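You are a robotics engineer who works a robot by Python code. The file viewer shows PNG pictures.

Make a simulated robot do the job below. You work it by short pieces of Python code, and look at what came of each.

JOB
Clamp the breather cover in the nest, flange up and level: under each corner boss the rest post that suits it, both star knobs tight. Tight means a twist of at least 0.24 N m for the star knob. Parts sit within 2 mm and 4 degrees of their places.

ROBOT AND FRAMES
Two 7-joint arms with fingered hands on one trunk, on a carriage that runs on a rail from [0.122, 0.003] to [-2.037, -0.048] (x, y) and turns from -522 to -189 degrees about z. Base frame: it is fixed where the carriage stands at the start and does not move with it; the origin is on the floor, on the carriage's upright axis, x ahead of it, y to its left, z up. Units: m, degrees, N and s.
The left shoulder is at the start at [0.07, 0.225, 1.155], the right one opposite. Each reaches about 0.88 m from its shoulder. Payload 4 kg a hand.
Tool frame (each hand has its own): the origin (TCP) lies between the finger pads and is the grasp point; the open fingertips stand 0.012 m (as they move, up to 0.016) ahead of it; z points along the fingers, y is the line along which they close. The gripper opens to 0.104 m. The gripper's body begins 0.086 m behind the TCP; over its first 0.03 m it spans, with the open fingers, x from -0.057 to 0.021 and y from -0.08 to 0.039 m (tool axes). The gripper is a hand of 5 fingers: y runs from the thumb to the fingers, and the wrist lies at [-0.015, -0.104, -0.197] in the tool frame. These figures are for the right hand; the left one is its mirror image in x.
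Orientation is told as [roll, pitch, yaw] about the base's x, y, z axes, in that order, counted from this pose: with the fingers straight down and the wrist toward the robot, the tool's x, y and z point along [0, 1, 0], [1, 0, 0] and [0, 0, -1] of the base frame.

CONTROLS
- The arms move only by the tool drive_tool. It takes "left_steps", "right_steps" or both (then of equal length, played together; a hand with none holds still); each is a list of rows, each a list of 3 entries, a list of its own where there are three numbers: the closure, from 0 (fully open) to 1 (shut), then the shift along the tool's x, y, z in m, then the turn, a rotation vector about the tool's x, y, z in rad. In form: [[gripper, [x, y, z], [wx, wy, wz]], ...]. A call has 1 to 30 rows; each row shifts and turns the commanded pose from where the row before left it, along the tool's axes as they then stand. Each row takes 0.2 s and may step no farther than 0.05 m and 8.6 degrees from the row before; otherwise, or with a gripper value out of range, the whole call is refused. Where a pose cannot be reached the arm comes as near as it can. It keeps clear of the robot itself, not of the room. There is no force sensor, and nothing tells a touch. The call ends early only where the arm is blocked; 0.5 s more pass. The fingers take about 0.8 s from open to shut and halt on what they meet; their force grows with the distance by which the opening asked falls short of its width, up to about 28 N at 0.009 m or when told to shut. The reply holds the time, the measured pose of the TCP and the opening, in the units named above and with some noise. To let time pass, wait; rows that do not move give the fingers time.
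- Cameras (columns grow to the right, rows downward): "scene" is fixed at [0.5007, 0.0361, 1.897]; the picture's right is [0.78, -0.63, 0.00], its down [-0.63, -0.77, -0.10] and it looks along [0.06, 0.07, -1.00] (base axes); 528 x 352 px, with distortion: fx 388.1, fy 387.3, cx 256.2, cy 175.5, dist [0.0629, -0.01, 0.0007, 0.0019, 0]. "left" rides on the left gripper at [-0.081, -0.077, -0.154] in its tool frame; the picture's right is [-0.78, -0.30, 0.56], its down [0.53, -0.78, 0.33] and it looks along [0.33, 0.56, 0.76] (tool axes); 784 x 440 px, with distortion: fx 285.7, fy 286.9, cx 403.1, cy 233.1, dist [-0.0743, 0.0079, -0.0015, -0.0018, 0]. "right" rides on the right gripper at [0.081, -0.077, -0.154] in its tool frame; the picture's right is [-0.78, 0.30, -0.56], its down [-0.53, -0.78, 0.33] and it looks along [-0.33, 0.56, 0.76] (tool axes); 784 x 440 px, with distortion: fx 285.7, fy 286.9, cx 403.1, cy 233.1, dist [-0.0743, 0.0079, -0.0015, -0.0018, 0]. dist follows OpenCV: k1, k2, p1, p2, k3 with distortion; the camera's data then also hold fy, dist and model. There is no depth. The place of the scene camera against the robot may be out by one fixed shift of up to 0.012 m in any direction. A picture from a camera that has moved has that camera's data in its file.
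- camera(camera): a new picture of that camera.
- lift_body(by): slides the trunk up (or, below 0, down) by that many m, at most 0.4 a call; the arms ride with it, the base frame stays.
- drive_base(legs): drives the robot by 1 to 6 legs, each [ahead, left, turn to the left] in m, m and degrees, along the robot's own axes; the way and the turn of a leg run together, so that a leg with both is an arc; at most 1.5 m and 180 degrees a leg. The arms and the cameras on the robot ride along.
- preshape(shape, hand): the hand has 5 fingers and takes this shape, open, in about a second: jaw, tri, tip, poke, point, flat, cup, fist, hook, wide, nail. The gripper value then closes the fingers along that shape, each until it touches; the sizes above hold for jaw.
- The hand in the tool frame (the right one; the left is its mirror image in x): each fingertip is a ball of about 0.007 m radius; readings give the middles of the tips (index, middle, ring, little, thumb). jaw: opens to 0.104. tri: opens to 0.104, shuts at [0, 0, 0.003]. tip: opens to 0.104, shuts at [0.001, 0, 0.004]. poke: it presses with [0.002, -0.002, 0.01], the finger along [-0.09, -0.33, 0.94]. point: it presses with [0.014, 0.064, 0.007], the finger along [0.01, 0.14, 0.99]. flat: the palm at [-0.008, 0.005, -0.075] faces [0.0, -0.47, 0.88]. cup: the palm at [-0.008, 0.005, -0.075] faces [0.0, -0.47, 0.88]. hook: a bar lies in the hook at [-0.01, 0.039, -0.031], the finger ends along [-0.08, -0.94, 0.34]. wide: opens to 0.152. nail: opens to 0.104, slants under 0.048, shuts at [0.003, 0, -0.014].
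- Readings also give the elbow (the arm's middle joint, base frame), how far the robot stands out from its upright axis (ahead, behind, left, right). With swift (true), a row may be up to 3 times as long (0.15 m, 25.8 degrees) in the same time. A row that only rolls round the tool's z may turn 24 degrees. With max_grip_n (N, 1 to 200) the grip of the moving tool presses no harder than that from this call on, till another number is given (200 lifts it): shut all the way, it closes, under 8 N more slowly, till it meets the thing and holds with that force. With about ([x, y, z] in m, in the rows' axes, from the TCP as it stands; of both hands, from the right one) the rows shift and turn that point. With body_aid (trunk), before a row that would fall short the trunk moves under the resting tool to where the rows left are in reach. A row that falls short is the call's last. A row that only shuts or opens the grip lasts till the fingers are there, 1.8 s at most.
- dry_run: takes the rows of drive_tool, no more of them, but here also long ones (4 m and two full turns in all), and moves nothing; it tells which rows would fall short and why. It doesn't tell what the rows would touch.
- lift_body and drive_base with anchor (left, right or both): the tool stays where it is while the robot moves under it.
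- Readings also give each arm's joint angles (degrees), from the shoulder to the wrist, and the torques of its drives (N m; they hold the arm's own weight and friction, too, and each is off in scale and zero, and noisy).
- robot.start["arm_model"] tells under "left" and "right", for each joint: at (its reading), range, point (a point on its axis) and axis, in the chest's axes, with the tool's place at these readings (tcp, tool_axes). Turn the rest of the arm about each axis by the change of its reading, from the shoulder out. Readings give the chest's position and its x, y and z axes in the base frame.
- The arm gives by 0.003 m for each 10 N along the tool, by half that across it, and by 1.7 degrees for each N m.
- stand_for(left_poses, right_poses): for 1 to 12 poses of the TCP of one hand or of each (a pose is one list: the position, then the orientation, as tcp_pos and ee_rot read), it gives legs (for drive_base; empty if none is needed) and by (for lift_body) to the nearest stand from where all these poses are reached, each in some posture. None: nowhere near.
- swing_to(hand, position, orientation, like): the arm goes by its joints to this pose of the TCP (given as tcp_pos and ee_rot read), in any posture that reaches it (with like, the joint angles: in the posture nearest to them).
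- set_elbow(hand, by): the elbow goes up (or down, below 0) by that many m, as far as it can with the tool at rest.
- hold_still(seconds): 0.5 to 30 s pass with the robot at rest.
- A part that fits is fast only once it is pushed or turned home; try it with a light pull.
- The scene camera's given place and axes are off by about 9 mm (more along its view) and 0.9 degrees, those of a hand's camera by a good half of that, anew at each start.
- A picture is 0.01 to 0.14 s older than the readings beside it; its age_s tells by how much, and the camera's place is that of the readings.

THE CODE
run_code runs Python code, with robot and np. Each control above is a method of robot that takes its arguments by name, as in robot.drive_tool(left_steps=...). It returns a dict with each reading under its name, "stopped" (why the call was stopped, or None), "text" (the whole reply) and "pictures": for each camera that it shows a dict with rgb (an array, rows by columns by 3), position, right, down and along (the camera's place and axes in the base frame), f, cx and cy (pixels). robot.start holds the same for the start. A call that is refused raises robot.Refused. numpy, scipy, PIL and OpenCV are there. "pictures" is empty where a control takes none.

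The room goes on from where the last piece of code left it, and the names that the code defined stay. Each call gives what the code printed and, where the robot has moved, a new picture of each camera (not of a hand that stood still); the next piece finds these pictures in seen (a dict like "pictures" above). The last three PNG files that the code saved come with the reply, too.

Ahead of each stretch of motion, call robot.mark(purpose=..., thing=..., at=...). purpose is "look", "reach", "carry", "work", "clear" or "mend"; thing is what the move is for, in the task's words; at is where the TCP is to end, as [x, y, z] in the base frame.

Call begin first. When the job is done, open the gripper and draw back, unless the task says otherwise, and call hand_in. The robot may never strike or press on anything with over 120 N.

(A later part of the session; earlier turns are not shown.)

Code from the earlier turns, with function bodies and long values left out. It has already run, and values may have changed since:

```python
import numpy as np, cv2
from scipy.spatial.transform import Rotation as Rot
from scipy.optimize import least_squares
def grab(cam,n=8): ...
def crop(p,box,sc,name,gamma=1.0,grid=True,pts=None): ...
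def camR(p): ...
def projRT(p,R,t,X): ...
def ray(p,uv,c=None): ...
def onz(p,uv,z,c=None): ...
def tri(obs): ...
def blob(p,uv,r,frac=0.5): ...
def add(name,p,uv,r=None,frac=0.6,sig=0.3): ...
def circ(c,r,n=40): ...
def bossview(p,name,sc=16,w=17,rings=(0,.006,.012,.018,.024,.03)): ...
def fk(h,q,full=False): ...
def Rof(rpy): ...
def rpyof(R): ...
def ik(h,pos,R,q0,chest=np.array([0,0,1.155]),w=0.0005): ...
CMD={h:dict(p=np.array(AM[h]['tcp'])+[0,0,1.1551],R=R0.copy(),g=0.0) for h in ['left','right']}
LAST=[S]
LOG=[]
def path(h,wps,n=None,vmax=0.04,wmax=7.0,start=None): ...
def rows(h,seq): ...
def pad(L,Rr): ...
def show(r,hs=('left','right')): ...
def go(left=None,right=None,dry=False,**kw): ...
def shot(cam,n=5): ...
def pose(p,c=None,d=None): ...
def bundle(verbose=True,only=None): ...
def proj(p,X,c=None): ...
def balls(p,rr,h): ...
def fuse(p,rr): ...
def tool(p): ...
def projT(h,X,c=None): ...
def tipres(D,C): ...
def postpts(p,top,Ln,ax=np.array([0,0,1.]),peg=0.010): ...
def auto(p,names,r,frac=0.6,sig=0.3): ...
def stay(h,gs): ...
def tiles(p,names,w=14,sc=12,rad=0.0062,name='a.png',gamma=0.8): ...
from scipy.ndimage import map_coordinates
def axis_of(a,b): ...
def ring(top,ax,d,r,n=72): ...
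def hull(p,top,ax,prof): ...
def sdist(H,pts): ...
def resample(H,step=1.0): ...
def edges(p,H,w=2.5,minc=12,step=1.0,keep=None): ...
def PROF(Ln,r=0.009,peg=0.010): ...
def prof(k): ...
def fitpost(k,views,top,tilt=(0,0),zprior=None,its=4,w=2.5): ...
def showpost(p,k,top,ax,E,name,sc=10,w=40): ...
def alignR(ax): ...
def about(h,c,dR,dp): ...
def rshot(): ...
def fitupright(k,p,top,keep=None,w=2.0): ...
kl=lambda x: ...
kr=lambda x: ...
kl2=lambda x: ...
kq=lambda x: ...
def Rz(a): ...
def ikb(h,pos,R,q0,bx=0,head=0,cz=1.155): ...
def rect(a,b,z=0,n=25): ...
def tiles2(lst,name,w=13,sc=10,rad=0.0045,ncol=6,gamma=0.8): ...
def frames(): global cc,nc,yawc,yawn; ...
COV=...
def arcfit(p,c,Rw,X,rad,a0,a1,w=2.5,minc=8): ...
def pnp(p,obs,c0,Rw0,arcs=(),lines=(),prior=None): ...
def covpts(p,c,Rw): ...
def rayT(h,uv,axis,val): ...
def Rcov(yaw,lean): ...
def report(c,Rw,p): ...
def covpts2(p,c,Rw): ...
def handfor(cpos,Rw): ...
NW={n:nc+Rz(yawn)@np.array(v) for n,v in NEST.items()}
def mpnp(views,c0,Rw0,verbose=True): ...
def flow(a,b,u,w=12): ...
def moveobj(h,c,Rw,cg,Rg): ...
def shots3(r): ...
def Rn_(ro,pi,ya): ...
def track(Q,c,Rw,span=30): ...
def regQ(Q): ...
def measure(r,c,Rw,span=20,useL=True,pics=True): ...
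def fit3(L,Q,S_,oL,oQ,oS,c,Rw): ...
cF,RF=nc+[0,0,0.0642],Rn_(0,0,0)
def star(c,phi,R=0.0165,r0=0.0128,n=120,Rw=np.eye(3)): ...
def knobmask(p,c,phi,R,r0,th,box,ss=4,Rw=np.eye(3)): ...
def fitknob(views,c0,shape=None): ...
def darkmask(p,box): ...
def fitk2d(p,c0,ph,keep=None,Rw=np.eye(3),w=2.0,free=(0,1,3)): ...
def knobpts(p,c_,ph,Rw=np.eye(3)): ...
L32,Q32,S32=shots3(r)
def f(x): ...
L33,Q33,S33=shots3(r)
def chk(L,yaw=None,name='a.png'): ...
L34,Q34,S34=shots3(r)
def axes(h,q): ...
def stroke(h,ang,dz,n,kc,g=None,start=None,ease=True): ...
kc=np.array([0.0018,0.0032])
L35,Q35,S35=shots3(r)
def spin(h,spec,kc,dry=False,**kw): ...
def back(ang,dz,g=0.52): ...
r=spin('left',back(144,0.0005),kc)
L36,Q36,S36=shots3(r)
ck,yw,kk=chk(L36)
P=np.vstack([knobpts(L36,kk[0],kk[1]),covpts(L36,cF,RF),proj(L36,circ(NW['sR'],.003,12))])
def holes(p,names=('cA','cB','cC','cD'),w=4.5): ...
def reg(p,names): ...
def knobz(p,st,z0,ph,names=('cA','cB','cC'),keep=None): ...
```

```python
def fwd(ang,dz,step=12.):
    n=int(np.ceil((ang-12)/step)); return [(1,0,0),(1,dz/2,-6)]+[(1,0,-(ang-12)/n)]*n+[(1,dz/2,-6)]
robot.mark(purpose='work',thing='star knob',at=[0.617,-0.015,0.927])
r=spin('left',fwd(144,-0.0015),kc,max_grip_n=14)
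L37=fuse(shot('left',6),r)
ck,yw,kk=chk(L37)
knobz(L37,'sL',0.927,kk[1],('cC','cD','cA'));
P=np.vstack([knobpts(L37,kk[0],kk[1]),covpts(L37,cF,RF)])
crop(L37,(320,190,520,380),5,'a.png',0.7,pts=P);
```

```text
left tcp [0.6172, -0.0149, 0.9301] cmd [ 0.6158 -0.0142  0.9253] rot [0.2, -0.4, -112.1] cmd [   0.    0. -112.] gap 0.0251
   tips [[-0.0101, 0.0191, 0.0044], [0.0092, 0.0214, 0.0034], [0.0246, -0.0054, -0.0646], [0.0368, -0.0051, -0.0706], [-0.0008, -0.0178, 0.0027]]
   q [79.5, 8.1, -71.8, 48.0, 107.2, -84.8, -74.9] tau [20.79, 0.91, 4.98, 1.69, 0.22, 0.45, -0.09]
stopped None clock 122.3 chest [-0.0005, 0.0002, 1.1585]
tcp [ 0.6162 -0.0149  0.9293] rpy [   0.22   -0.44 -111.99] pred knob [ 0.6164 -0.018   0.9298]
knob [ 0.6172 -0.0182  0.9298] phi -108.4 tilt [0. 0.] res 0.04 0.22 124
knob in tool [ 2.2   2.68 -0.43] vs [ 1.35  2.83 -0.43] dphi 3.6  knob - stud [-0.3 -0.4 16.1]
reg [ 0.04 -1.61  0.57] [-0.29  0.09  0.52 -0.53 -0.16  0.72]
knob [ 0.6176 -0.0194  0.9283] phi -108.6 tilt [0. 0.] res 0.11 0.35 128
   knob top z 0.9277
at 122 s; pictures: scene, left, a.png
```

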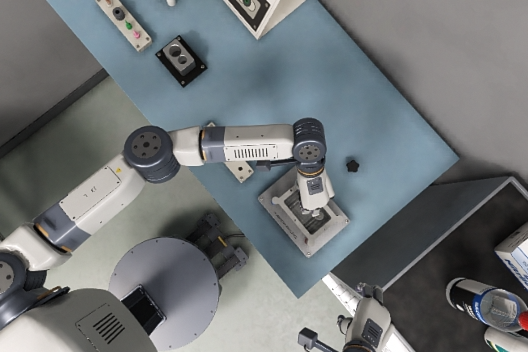

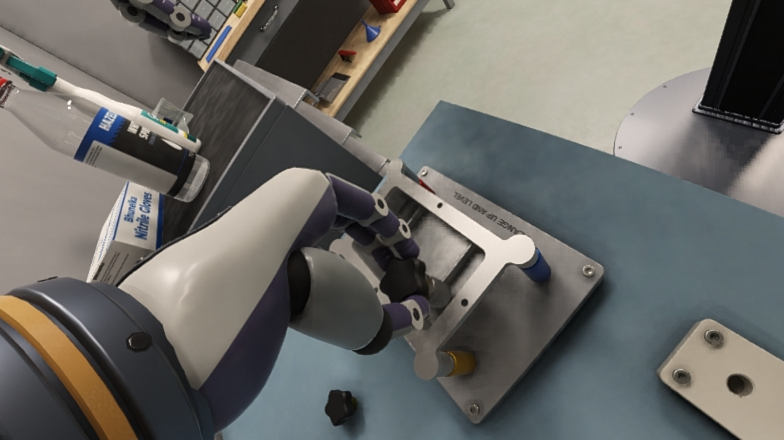

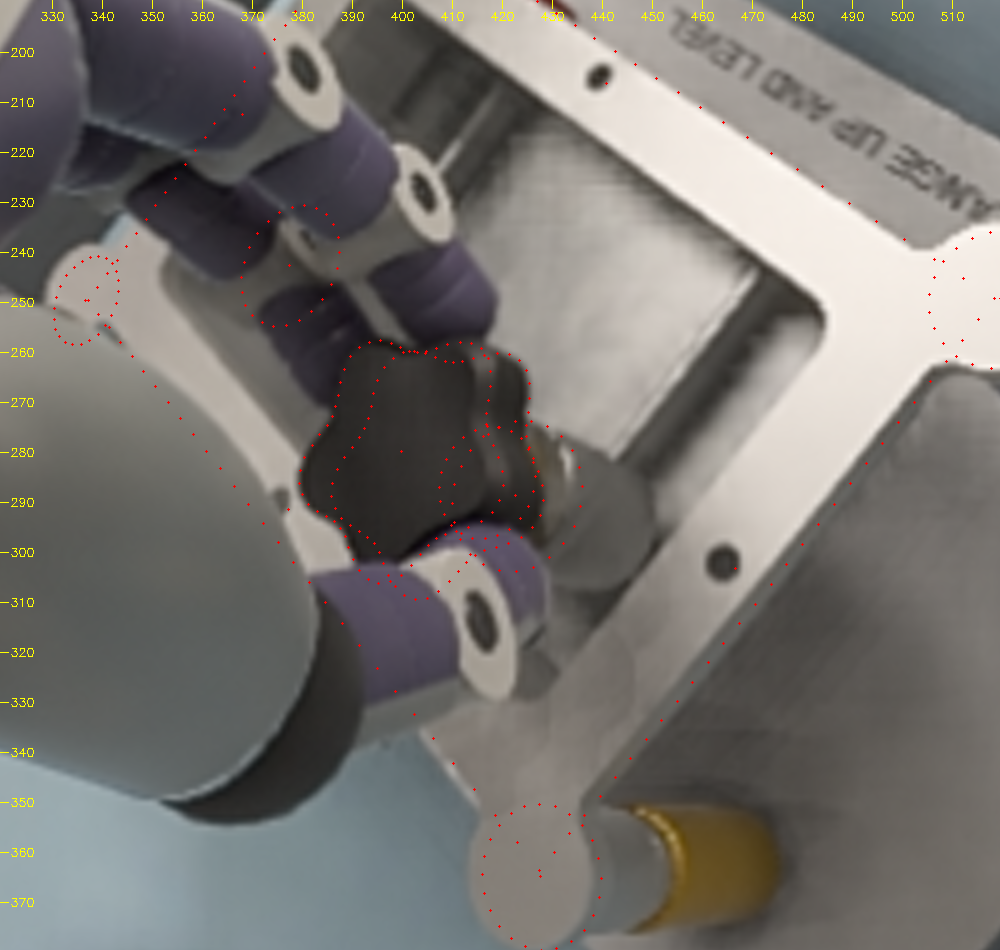

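```python
HIST=[]
def meas(h,r,st,z0,names,name=None):
    L=fuse(shot(h,6),r); t,Rt=tool(L); yw=rpyof(Rt)[2]
    s=reg(L,names)
    k1_=fitk2d(L,np.r_[NW[st][:2],z0]+s,yw+2,free=(2,3))
    z=k1_[0][2]-s[2]; lag=(k1_[1]-yw+36)%72-36; kt=Rt.T@(k1_[0]-t)
    print('>>> top z %.4f lag %.1f knob in tool'%(z,lag),(kt*1000).round(1),'tau7',r[h+'_joint torques'][6],'gap',r[h+'_finger_gap'])
    HIST.append((h,r['clock'],z,lag,r[h+'_joint torques'][6]))
    if name: crop(L,(320,190,520,380) if h=='left' else (284,190,484,380),5,name,0.7,pts=np.vstack([knobpts(L,k1_[0],k1_[1]),covpts(L,cF+s,RF)]))
    return L,z,lag,kt
def cyc(h,kc,dzb,dzf,ang=144,step=17.,grip=14):
    sp=back(ang,dzb)+fwd(ang,dzf,step)
    return spin(h,sp,kc,max_grip_n=grip)
robot.mark(purpose='work',thing='star knob',at=[0.617,-0.015,0.926])
r=cyc('left',kc,-0.0015,-0.0005)
L38,z,lag,kt=meas('left',r,'sL',0.927,('cC','cD','cA'),'a.png')
if abs(lag)<8 and z>0.924:
    r=cyc('left',kc,0,-0.0005)
    L39,z,lag,kt=meas('left',r,'sL',0.9265,('cC','cD','cA'),'b.png')
```

```text
left tcp [0.6164, -0.0167, 0.9256] cmd [ 0.6158 -0.0142  0.9233] rot [0.4, -0.1, -111.9] cmd [   0.    0. -112.] gap 0.0262
   tips [[-0.0095, 0.0187, 0.004], [0.009, 0.0199, 0.0033], [0.0256, -0.0043, -0.0664], [0.0371, -0.0056, -0.0707], [-0.0012, -0.019, 0.0017]]
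   q [79.8, 8.3, -72.8, 48.3, 107.8, -84.1, -74.8] tau [22.7, 0.83, 6.22, 1.38, 0.37, 0.33, -0.1]
stopped None clock 129.2 chest [0.0007, 0.001, 1.1558]
reg [-1.02 -1.46  0.41] [-0.35  0.16  0.48 -0.53 -0.18  0.75]
knob [ 0.6165 -0.0192  0.9278] phi -104.3 tilt [0. 0.] res 0.07 0.43 134
>>> top z 0.9274 lag 7.7 knob in tool [ 1.5  2.7 -2.2] tau7 -0.1 gap 0.0262
left tcp [0.6153, -0.0144, 0.9237] cmd [ 0.6158 -0.0142  0.9228] rot [0.2, -0.2, -112.1] cmd [   0.    0. -112.] gap 0.0263
   tips [[-0.0095, 0.0187, 0.004], [0.0092, 0.0214, 0.0035], [0.025, -0.0036, -0.0652], [0.0371, -0.0056, -0.0707], [-0.0016, -0.0193, 0.0018]]
   q [79.2, 8.1, -72.1, 48.2, 106.9, -84.4, -75.1] tau [21.78, 1.77, 6.24, 2.11, 0.29, 0.85, -0.16]
stopped None clock 136.3 chest [-0.0002, 0.0007, 1.1581]
reg [-0.51 -0.97 -0.06] [-0.15 -0.17  0.2  -0.59 -0.07  1.05]
knob [ 0.617  -0.0188  0.927 ] phi -101.2 tilt [0. 0.] res 0.14 0.54 126
>>> top z 0.9271 lag 10.9 knob in tool [ 3.2  3.4 -2.3] tau7 -0.16 gap 0.0263
at 136 s; pictures: scene, left, a.png, b.png
```

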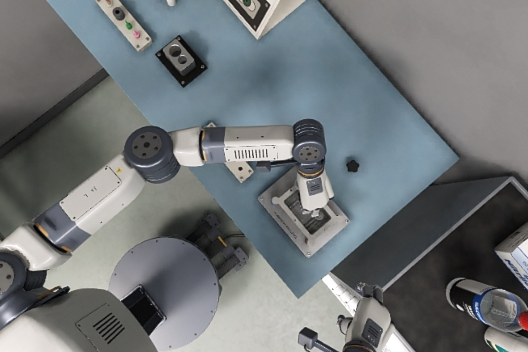

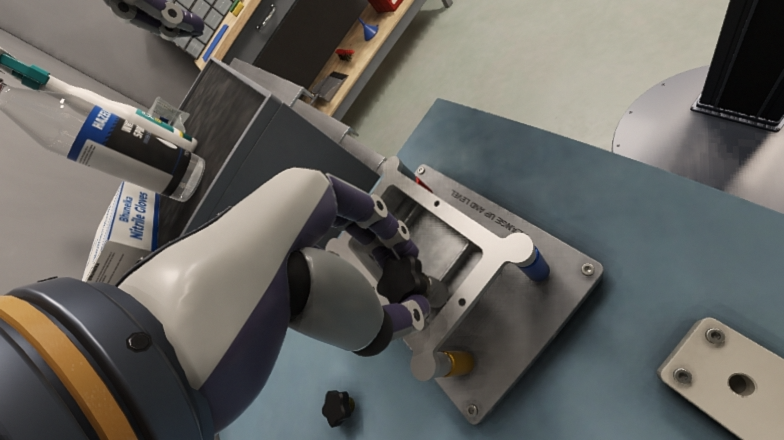

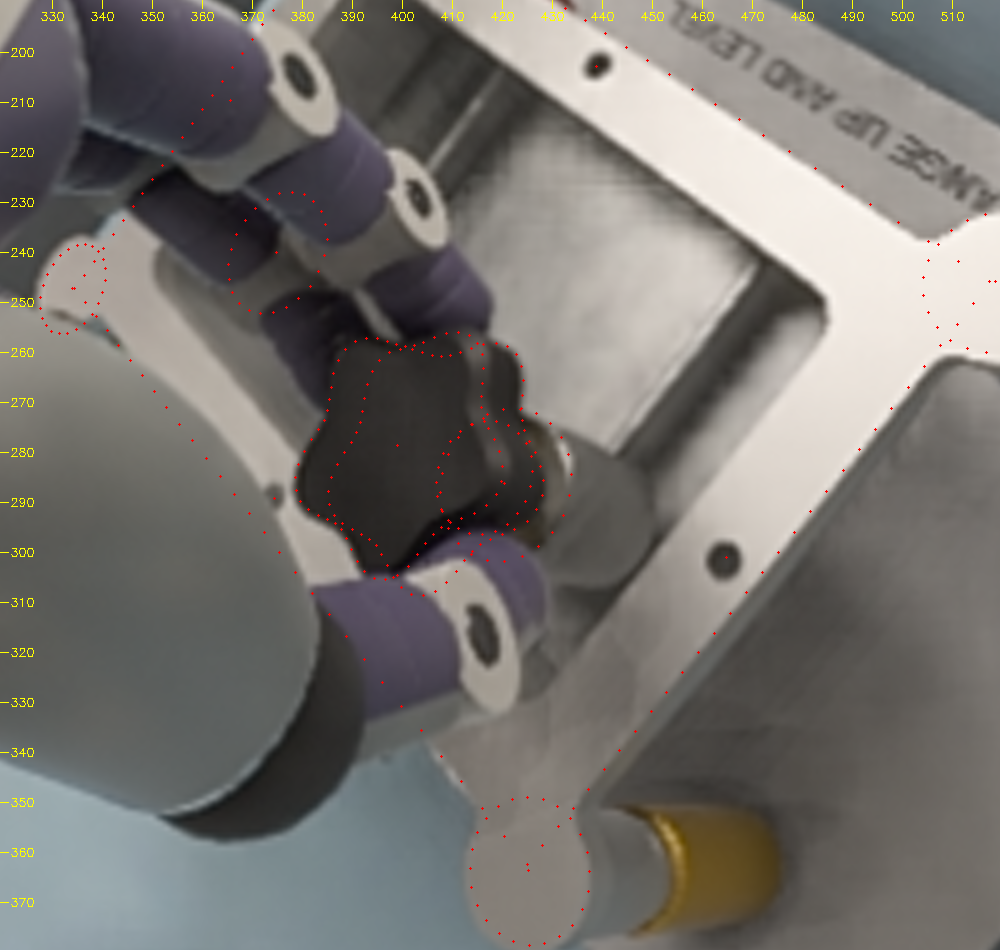

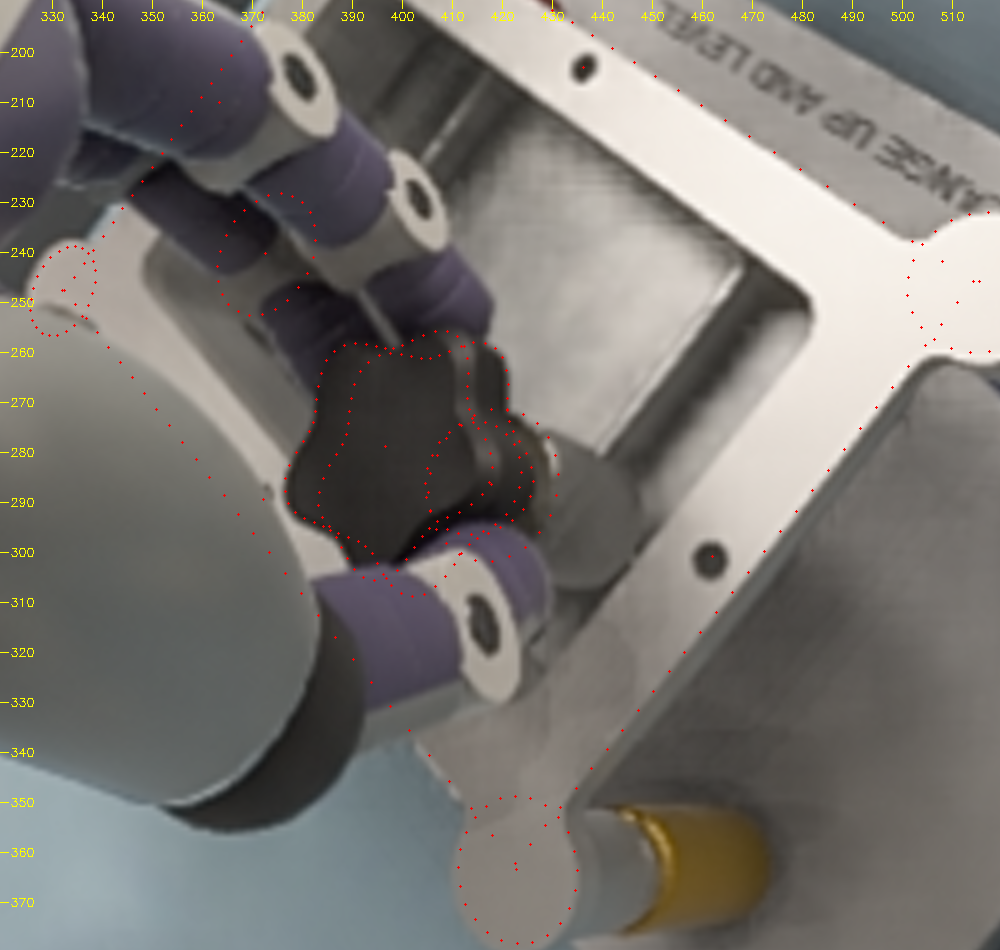

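```python
def run(h,st,names,z,lag,nmax,ph0=-1.4,tau0=-0.1,base=144):
    for i in range(nmax):
        ang=base+lag-ph0
        r=cyc(h,kc,0,-0.0004,ang=ang,step=20.)
        L,z,lag,kt=meas(h,r,st,z-0.0004,names,'a.png')
        if r['stopped'] or abs(lag-2)>6 or abs(r[h+'_joint torques'][6]-tau0)>0.14 or z<0.9228: break
    return r,L,z,lag
robot.mark(purpose='work',thing='star knob',at=[0.617,-0.015,0.923])
r,L40,z,lag=run('left','sL',('cC','cD','cA'),z,lag,4)
```

```text
left tcp [0.615, -0.016, 0.9239] cmd [ 0.6158 -0.0142  0.9224] rot [0.5, -0.3, -112.5] cmd [   0.    0. -112.] gap 0.0233
   tips [[-0.0091, 0.0184, 0.0039], [0.0087, 0.0208, 0.0044], [0.0252, -0.0042, -0.0658], [0.0371, -0.0054, -0.0709], [-0.0029, -0.0187, 0.0031]]
   q [79.8, 8.3, -73.3, 48.2, 108.3, -84.0, -75.5] tau [22.32, 0.96, 5.6, 0.8, -0.02, 0.49, -0.19]
stopped None clock 143.1 chest [-0.0007, 0.0, 1.1565]
reg [-0.6  -0.98 -0.07] [ 0.01 -0.06  0.18 -0.52 -0.21  0.85]
knob [ 0.6169 -0.0188  0.9262] phi -111.3 tilt [0. 0.] res -0.0 0.37 126
>>> top z 0.9263 lag 1.1 knob in tool [ 2.6  2.7 -2.1] tau7 -0.19 gap 0.0233
left tcp [0.6168, -0.0165, 0.924] cmd [ 0.6158 -0.0142  0.922 ] rot [0.1, -0.2, -112.0] cmd [   0.    0. -112.] gap 0.0262
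   tips [[-0.0089, 0.0206, 0.004], [0.0092, 0.0213, 0.0032], [0.026, -0.0042, -0.0661], [0.0368, -0.0052, -0.0701], [0.0001, -0.0194, 0.0031]]
   q [79.4, 8.1, -72.9, 47.9, 107.6, -84.1, -75.1] tau [22.72, 0.48, 6.42, 1.97, 0.57, 0.24, 0.0]
stopped None clock 150.2 chest [0.0007, 0.0004, 1.161]
reg [ 0.1  -1.73  0.27] [-0.38  0.04  0.67 -0.74 -0.27  1.03]
knob [ 0.6176 -0.0195  0.9263] phi -112.1 tilt [0. 0.] res -0.11 0.43 140
>>> top z 0.9261 lag -0.1 knob in tool [ 2.1  3.5 -2.2] tau7 0.0 gap 0.0262
left tcp [0.6164, -0.0159, 0.9242] cmd [ 0.6158 -0.0142  0.9216] rot [0.0, -0.3, -112.0] cmd [   0.    0. -112.] gap 0.0236
   tips [[-0.0089, 0.0206, 0.004], [0.0088, 0.021, 0.0047], [0.0256, -0.0052, -0.0649], [0.0372, -0.0064, -0.0699], [0.0, -0.018, 0.003]]
   q [78.9, 8.0, -71.8, 47.8, 106.7, -84.6, -75.0] tau [19.64, 0.33, 4.86, 2.41, 0.33, 0.19, -0.12]
stopped None clock 157.1 chest [-0.0002, 0.0003, 1.16]
reg [ 0.1  -1.95  0.31] [-0.17  0.08  0.63 -0.78 -0.42  1.04]
knob [ 0.6176 -0.0197  0.9258] phi -110.9 tilt [0. 0.] res 0.07 0.33 126
>>> top z 0.9255 lag 1.0 knob in tool [ 2.6  3.9 -1.6] tau7 -0.12 gap 0.0236
left tcp [0.6174, -0.0164, 0.9233] cmd [ 0.6158 -0.0142  0.9212] rot [-0.1, -0.3, -111.9] cmd [   0.    0. -112.] gap 0.0239
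   tips [[-0.0095, 0.018, 0.0048], [0.0081, 0.0219, 0.0039], [0.0254, -0.0041, -0.0653], [0.037, -0.0056, -0.0717], [-0.0009, -0.0192, 0.0022]]
   q [79.7, 8.0, -74.4, 47.4, 108.9, -83.5, -75.6] tau [22.36, 0.76, 6.13, 1.83, 0.45, 0.87, -0.27]
stopped None clock 163.8 chest [-0.0005, -0.0005, 1.1632]
reg [ 0.53 -1.76  0.12] [-0.16 -0.14  0.51 -0.82 -0.28  1.26]
knob [ 0.6181 -0.0195  0.925 ] phi -111.9 tilt [0. 0.] res -0.01 0.34 121
>>> top z 0.9249 lag 0.1 knob in tool [ 2.5  3.2 -1.9] tau7 -0.27 gap 0.0239
at 164 s; pictures: scene, a.png
```

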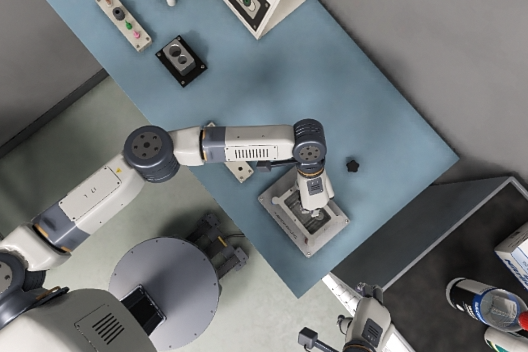

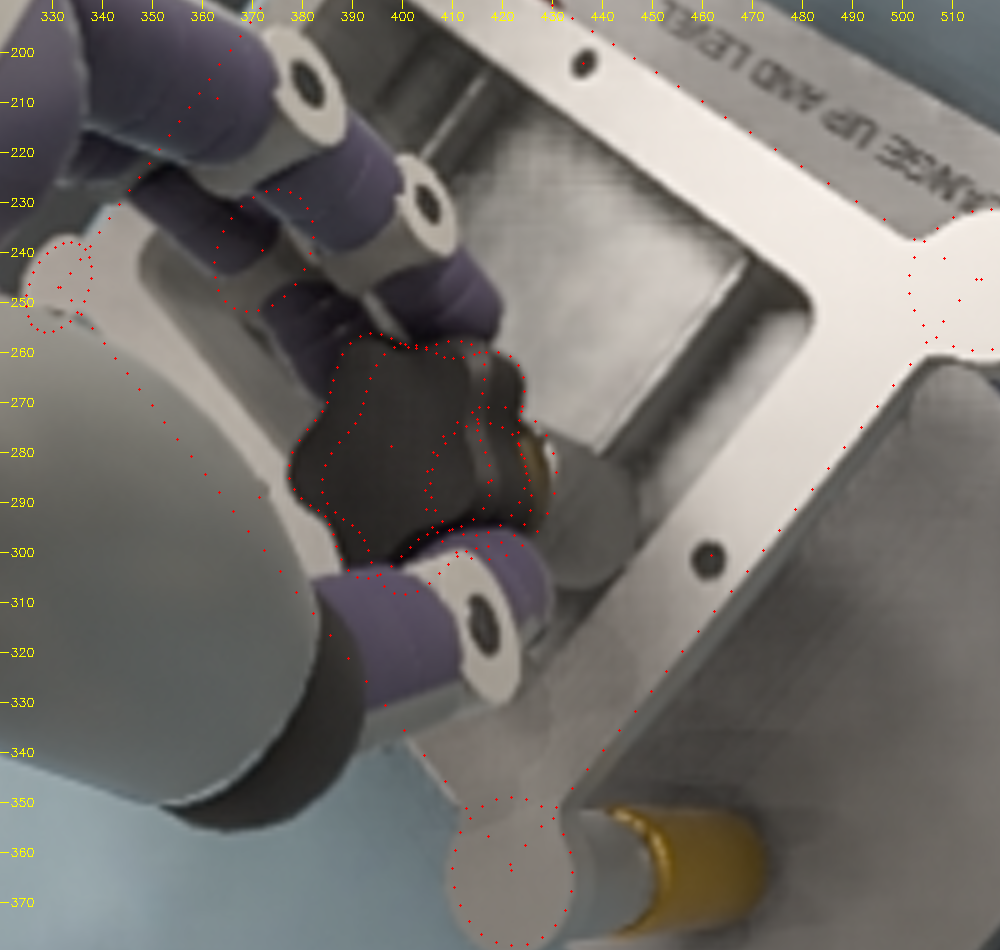

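```python
def taus(h,n=12):
    T=[robot.camera(camera='scene')[h+'_joint torques'] for i in range(n)]
    T=np.array(T); print('tau',T.mean(0).round(2),'sd',T.std(0).round(2)); return T.mean(0)
try: taus('left',8)
except Exception as e: print('no torques in camera reply',e)
def run(h,st,names,z,lag,nmax,ph0=-1.4,tau0=-0.13,base=144,zmin=0.9228):
    for i in range(nmax):
        ang=base+lag-ph0
        r=cyc(h,kc,0,-0.0005,ang=ang,step=20.)
        L,z,lag,kt=meas(h,r,st,z-0.0005,names,'a.png')
        if r['stopped'] or abs(lag-1.5)>5 or abs(r[h+'_joint torques'][6]-tau0)>0.22 or z<zmin: break
    return r,L,z,lag
robot.mark(purpose='work',thing='star knob',at=[0.617,-0.015,0.921])
r,L41,z,lag=run('left','sL',('cC','cD','cA'),z,lag,4)
```

```text
no torques in camera reply 'left_joint torques'
left tcp [0.6171, -0.0156, 0.9229] cmd [ 0.6158 -0.0142  0.9207] rot [-0.2, -0.3, -111.9] cmd [   0.    0. -112.] gap 0.0265
   tips [[-0.0089, 0.0205, 0.0047], [0.0089, 0.0233, 0.0047], [0.025, -0.0046, -0.0649], [0.037, -0.0056, -0.0717], [-0.001, -0.0176, 0.0022]]
   q [79.0, 8.0, -73.3, 47.3, 107.8, -83.9, -75.7] tau [23.1, 0.25, 6.45, 1.64, 0.36, 0.95, -0.17]
stopped None clock 170.3 chest [-0.0008, 0.0006, 1.1643]
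reg [ 0.05 -2.15  0.47] [ 0.   -0.08  0.36 -0.5  -0.23  0.89]
knob [ 0.6176 -0.0199  0.9252] phi -109.7 tilt [0. 0.] res -0.01 0.33 122
>>> top z 0.9248 lag 2.1 knob in tool [ 2.4  4.3 -2.8] tau7 -0.17 gap 0.0265
left tcp [0.617, -0.0154, 0.9226] cmd [ 0.6158 -0.0142  0.9202] rot [0.0, -0.3, -111.6] cmd [   0.    0. -112.] gap 0.0276
   tips [[-0.0076, 0.0211, 0.0035], [0.0089, 0.0223, 0.0026], [0.025, -0.0046, -0.0649], [0.0373, -0.0055, -0.0697], [-0.0027, -0.017, 0.0023]]
   q [79.8, 8.3, -75.4, 47.4, 109.8, -82.7, -75.8] tau [21.74, -0.45, 4.95, 2.21, 0.36, -0.01, -0.03]
stopped None clock 177.0 chest [0.0002, 0.0007, 1.1643]
reg [-0.25 -1.98  0.22] [-0.07  0.05  0.5  -0.52 -0.4   0.8 ]
knob [ 0.6173 -0.0198  0.9245] phi -103.2 tilt [0. 0.] res 0.14 0.39 120
>>> top z 0.9243 lag 8.3 knob in tool [ 1.6  4.6 -2. ] tau7 -0.03 gap 0.0276
at 177 s; pictures: scene, left, a.png
```

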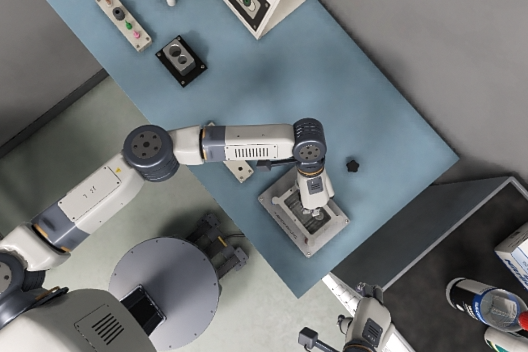

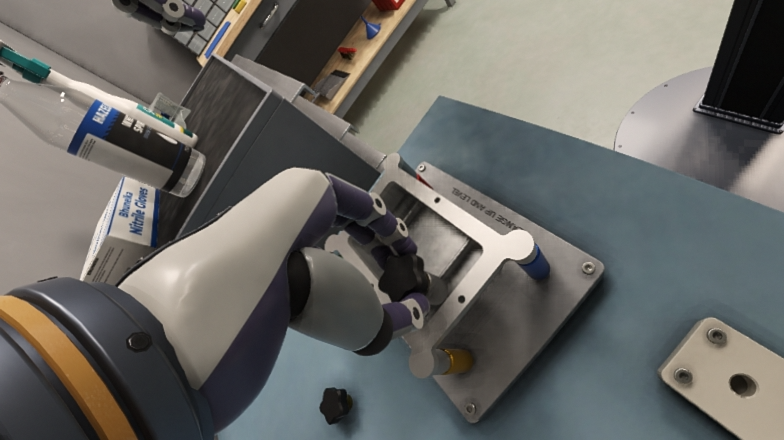

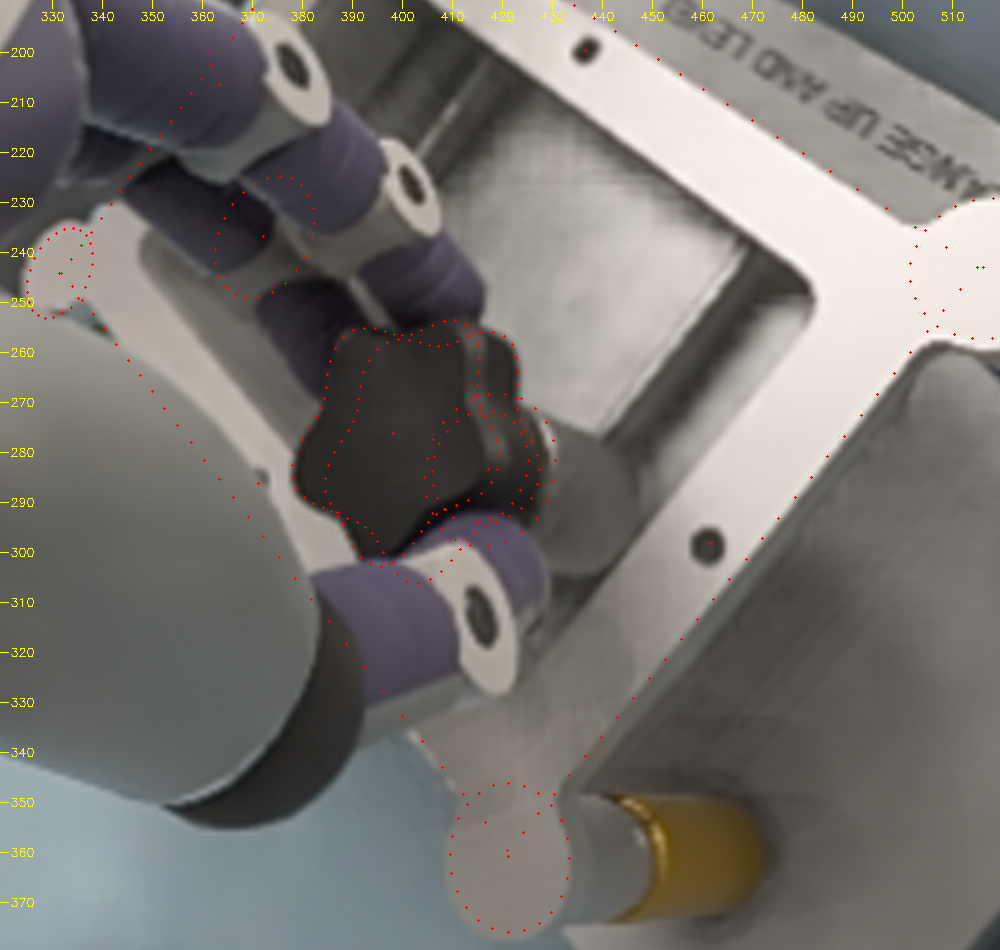

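```python
Q41=shot('right',6)
for u in [(189,111),(203,172),(277,190),(263,165),(294,195),(248,215),(148,130)]:
    print(u,flow(Q35,Q41,u,6).round(2))
for u in [(118,153),(251,265),(312,117),(150,155),(246,238),(195,205)]:
    print(u,flow(Q35,Q41,u,6).round(2))
crop(Q41,(100,70,340,290),4,'b.png',0.7);
for x in HIST: print(x)
```

```text
(189, 111) [ 0.05 -0.31]
(203, 172) [ 0.06 -0.4 ]
(277, 190) [ 0.05 -0.35]
(263, 165) [ 0.22 -0.39]
(294, 195) [-0.01 -0.33]
(248, 215) [ 0.05 -0.61]
(148, 130) [-0.15 -0.59]
(118, 153) [ 0.01 -0.31]
(251, 265) [ 0.1 -0.7]
(312, 117) [ 0.11 -0.23]
(150, 155) [-0.   -0.64]
(246, 238) [ 0.33 -0.37]
(195, 205) [ 0.22 -0.51]
('left', 129.2, np.float64(0.9273596301941928), np.float64(7.692503358369123), -0.1)
('left', 136.3, np.float64(0.9270540291224665), np.float64(10.940236237190817), -0.16)
('left', 143.1, np.float64(0.9262873800919674), np.float64(1.0856130386912213), -0.19)
('left', 150.2, np.float64(0.9260569449733466), np.float64(-0.059960500273831485), 0.0)
('left', 157.1, np.float64(0.9254957310423242), np.float64(1.0238839604236603), -0.12)
('left', 163.8, np.float64(0.9249143275012106), np.float64(0.12412655241922721), -0.27)
('left', 170.3, np.float64(0.9247600863641494), np.float64(2.145968050427996), -0.17)
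('left', 177.0, np.float64(0.9242580626422703), np.float64(8.321269922542683), -0.03)
at 177 s; pictures: b.png
```

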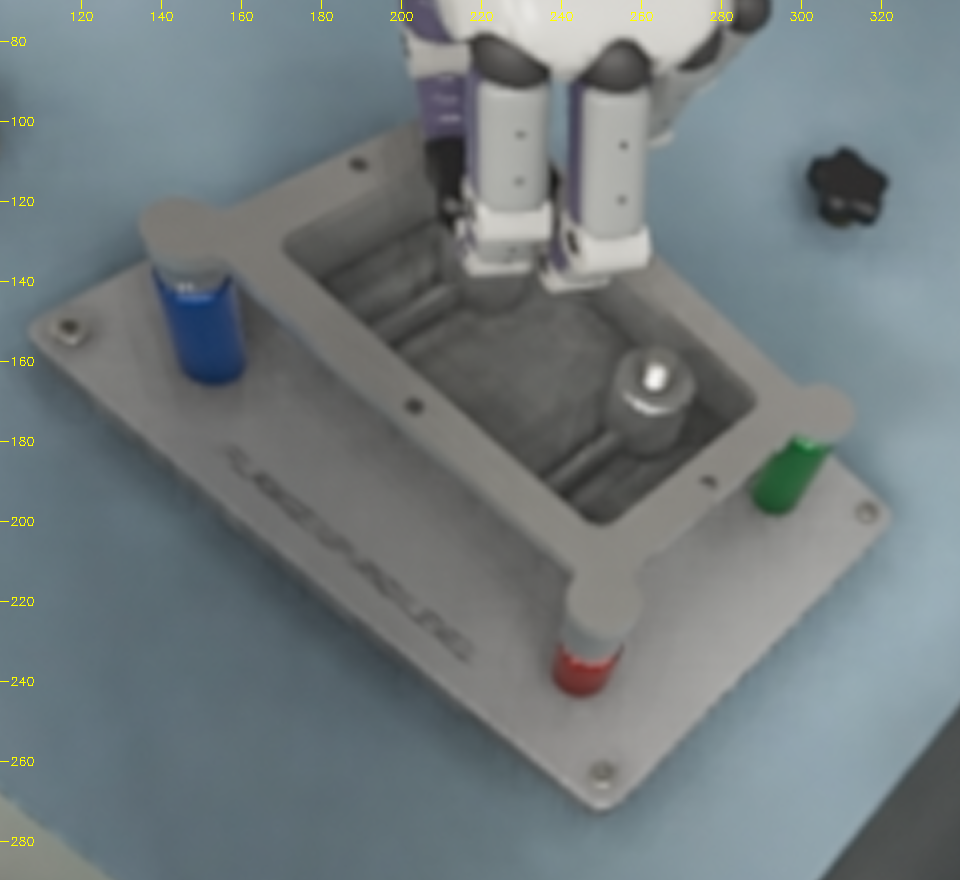

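```python
def run(h,st,names,z,lag,nmax,ph0=-1.4,tau0=-0.13,base=144,zmin=0.9226,dzb=0):
    for i in range(nmax):
        ang=base+lag-ph0
        r=cyc(h,kc,dzb if i==0 else 0,-0.0005,ang=ang,step=18.)
        L,z,lag,kt=meas(h,r,st,z-0.0005,names,'a.png')
        if r['stopped'] or abs(lag-3)>7.5 or abs(r[h+'_joint torques'][6]-tau0)>0.22 or z<zmin: break
    return r,L,z,lag
robot.mark(purpose='work',thing='star knob',at=[0.617,-0.015,0.921])
r,L42,z,lag=run('left','sL',('cC','cD','cA'),z,lag,4)
```

```text
left tcp [0.6117, -0.017, 0.9203] cmd [ 0.6158 -0.0142  0.9197] rot [0.0, -0.5, -112.4] cmd [   0.    0. -112.] gap 0.0205
   tips [[-0.0082, 0.0137, 0.0038], [0.0089, 0.0184, 0.003], [0.0247, -0.0039, -0.065], [0.0368, -0.0066, -0.0709], [-0.0138, -0.0059, -0.0011]]
   q [78.4, 8.3, -74.0, 48.3, 108.3, -82.9, -75.8] tau [26.85, 3.02, 8.93, -1.51, -1.07, 2.79, -0.69]
stopped None clock 184.0 chest [-0.0019, 0.0004, 1.1683]
reg [-0.55 -2.29 -2.16] [ 0.84  0.39  1.02 -1.05 -2.19  1.05]
knob [ 0.617  -0.0201  0.9236] phi -106.3 tilt [0. 0.] res 0.06 0.99 83
>>> top z 0.9258 lag 6.0 knob in tool [ 6.9  0.7 -3. ] tau7 -0.69 gap 0.0205
at 184 s; pictures: scene, left, a.png
```

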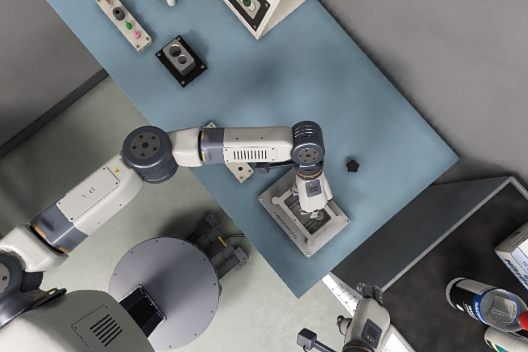

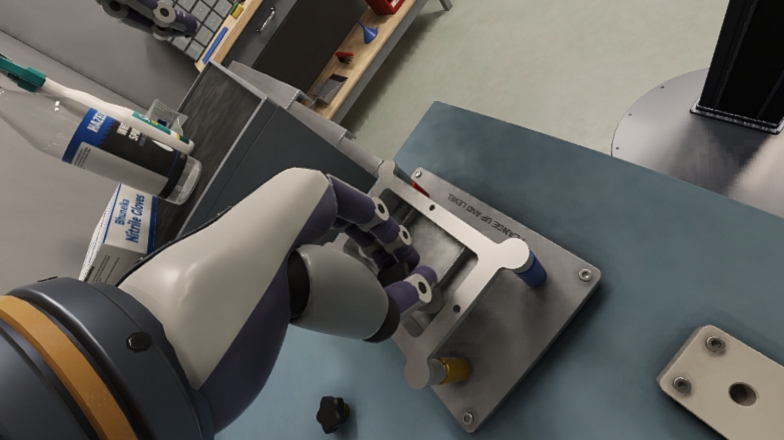

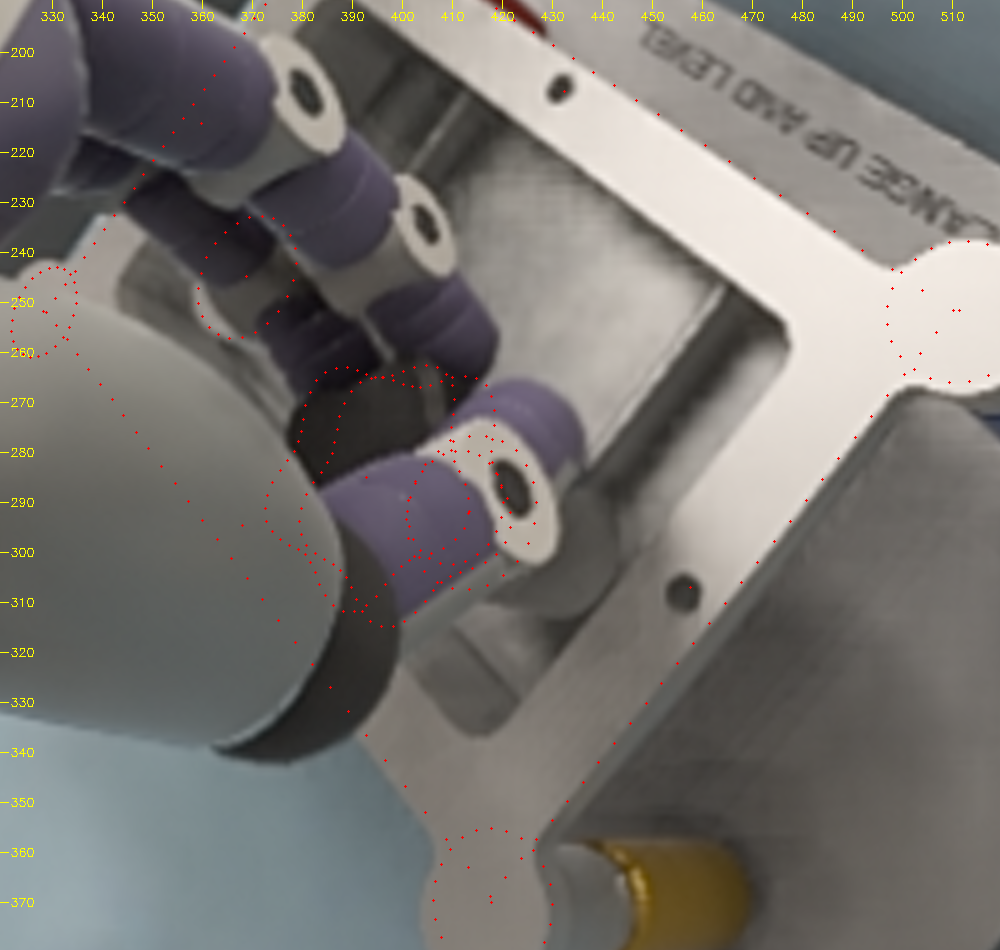

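```python
free=[x for x in LOG if x['clock']>114 and x['clock']<178 and abs(x['left_ee_rot'][2]+112)<2]
T0=np.array([x['left_joint torques'] for x in free]); print(len(free),T0.mean(0).round(2),T0.std(0).round(2))
def wrench(h,r,t0,kt=(0.002,0.0032,0.003),sg=np.array([1.0,.6,.5,.4,.12,.1,.04])):
    A,Pj=axes(h,r[h+'_joint angles']); J=np.c_[np.cross(A,np.array(kt)-Pj),A]
    d=np.array(r[h+'_joint torques'])-t0
    W=np.vstack([J/sg[:,None],np.diag([0,0,0,1/.08,1/.08,0])]); b=np.r_[d/sg,np.zeros(6)]
    x=np.linalg.lstsq(W,b,rcond=None)[0]; sd=np.sqrt(np.diag(np.linalg.inv(W.T@W)))
    print('F',x[:3].round(1),'M',x[3:].round(2),'sd twist',sd[5].round(2)); return x
for x in free: wrench('left',x,T0.mean(0))
print(); wrench('left',r,T0.mean(0));
Q42=shot('right',6)
for u in [(189,111),(203,172),(277,190),(263,165),(294,195),(248,215),(148,130),(118,153),(251,265),(312,117)]:
    print(u,flow(Q41,Q42,u,6).round(2))
crop(Q42,(100,70,340,290),4,'b.png',0.7);
```

```text
10 [21.86  0.66  5.73  1.85  0.34  0.45 -0.12] [0.99 0.55 0.61 0.48 0.15 0.32 0.07]
F [-1.3  0.4  0.2] M [0.   0.01 0.04] sd twist 0.06
F [-0.1  0.2  1.9] M [-0.01  0.   -0.06] sd twist 0.06
F [-0.4 -0.9 -1.6] M [-0.01 -0.01 -0.01] sd twist 0.06
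F [ 1.6 -0.4 -0.9] M [-0.02  0.01 -0.03] sd twist 0.06
F [ 0.8 -1.5  0.4] M [ 0.   -0.01  0.03] sd twist 0.06
F [-1.2 -0.2 -2.1] M [ 0.01 -0.   -0.08] sd twist 0.06
F [-1.3  1.2  2.8] M [0.   0.01 0.03] sd twist 0.06
F [ 2.   0.3 -0.8] M [-0.02  0.    0.1 ] sd twist 0.06
F [ 2.2  0.2 -1.2] M [ 0.01 -0.   -0.02] sd twist 0.06
F [-2.1  0.8  1.3] M [ 0.04 -0.01 -0.02] sd twist 0.06

F [12.6 -5.8 -4.2] M [-0.   -0.02  0.14] sd twist 0.06
(189, 111) [1.53 0.55]
(203, 172) [1.45 0.24]
(277, 190) [0.72 0.3 ]
(263, 165) [0.85 0.29]
(294, 195) [0.41 0.22]
(248, 215) [0.98 0.15]
(148, 130) [1.81 0.36]
(118, 153) [1.52 0.32]
(251, 265) [ 0.71 -0.32]
(312, 117) [0.1  0.61]
at 184 s; pictures: b.png
```

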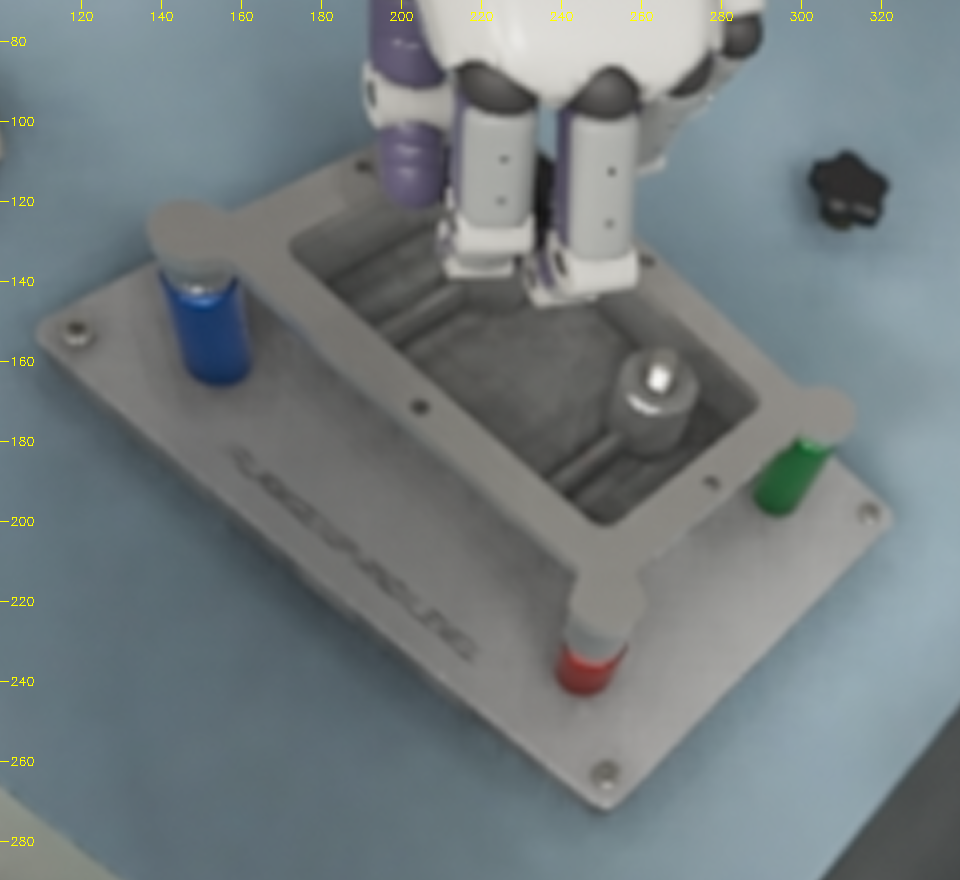

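```python
robot.mark(purpose='work',thing='star knob',at=[0.616,-0.021,0.921])
r=spin('left',back(144,0.0),kc)
L43,z,lag,kt=meas('left',r,'sL',0.924,('cA','cB','cC'))
s=reg(L43,('cA','cB','cC')); kk=fitk2d(L43,np.r_[NW['sL'][:2],z]+s,32+lag,free=(2,3))
crop(L43,(360,230,480,340),8,'a.png',0.6);
crop(L43,(360,230,480,340),8,'b.png',0.6,pts=np.vstack([knobpts(L43,kk[0],kk[1]),covpts(L43,cF+s,RF)]));
crop(L36,(360,230,480,340),8,'c.png',0.6);
```

```text
left tcp [0.6145, -0.0212, 0.9227] cmd [ 0.6145 -0.021   0.9197] rot [-0.1, 0.0, 31.9] cmd [ 0.  0. 32.] gap 0.0509
   tips [[-0.009, 0.0329, 0.0039], [0.0086, 0.0321, 0.0035], [0.0247, -0.006, -0.0549], [0.036, -0.008, -0.0625], [0.0, -0.0333, 0.0032]]
   q [82.9, 5.1, -87.6, 78.6, 46.7, -99.2, 102.1] tau [18.68, -1.82, 6.11, 1.32, -0.57, -0.18, -0.01]
stopped None clock 187.0 chest [-0.0001, 0.0007, 1.1619]
reg [-0.57 -0.39  1.08] [-0.39  0.21 -0.28 -0.41  0.68  0.28]
knob [ 0.6169 -0.0182  0.9226] phi 39.7 tilt [0. 0.] res 0.15 0.95 95
>>> top z 0.9215 lag 7.7 knob in tool [2.  3.6 0.7] tau7 -0.01 gap 0.0509
reg [-0.57 -0.39  1.08] [-0.39  0.21 -0.28 -0.41  0.68  0.28]
knob [ 0.6169 -0.0182  0.9237] phi 50.3 tilt [0. 0.] res 0.23 0.9 107
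at 187 s; pictures: scene, left, a.png, b.png, c.png
```

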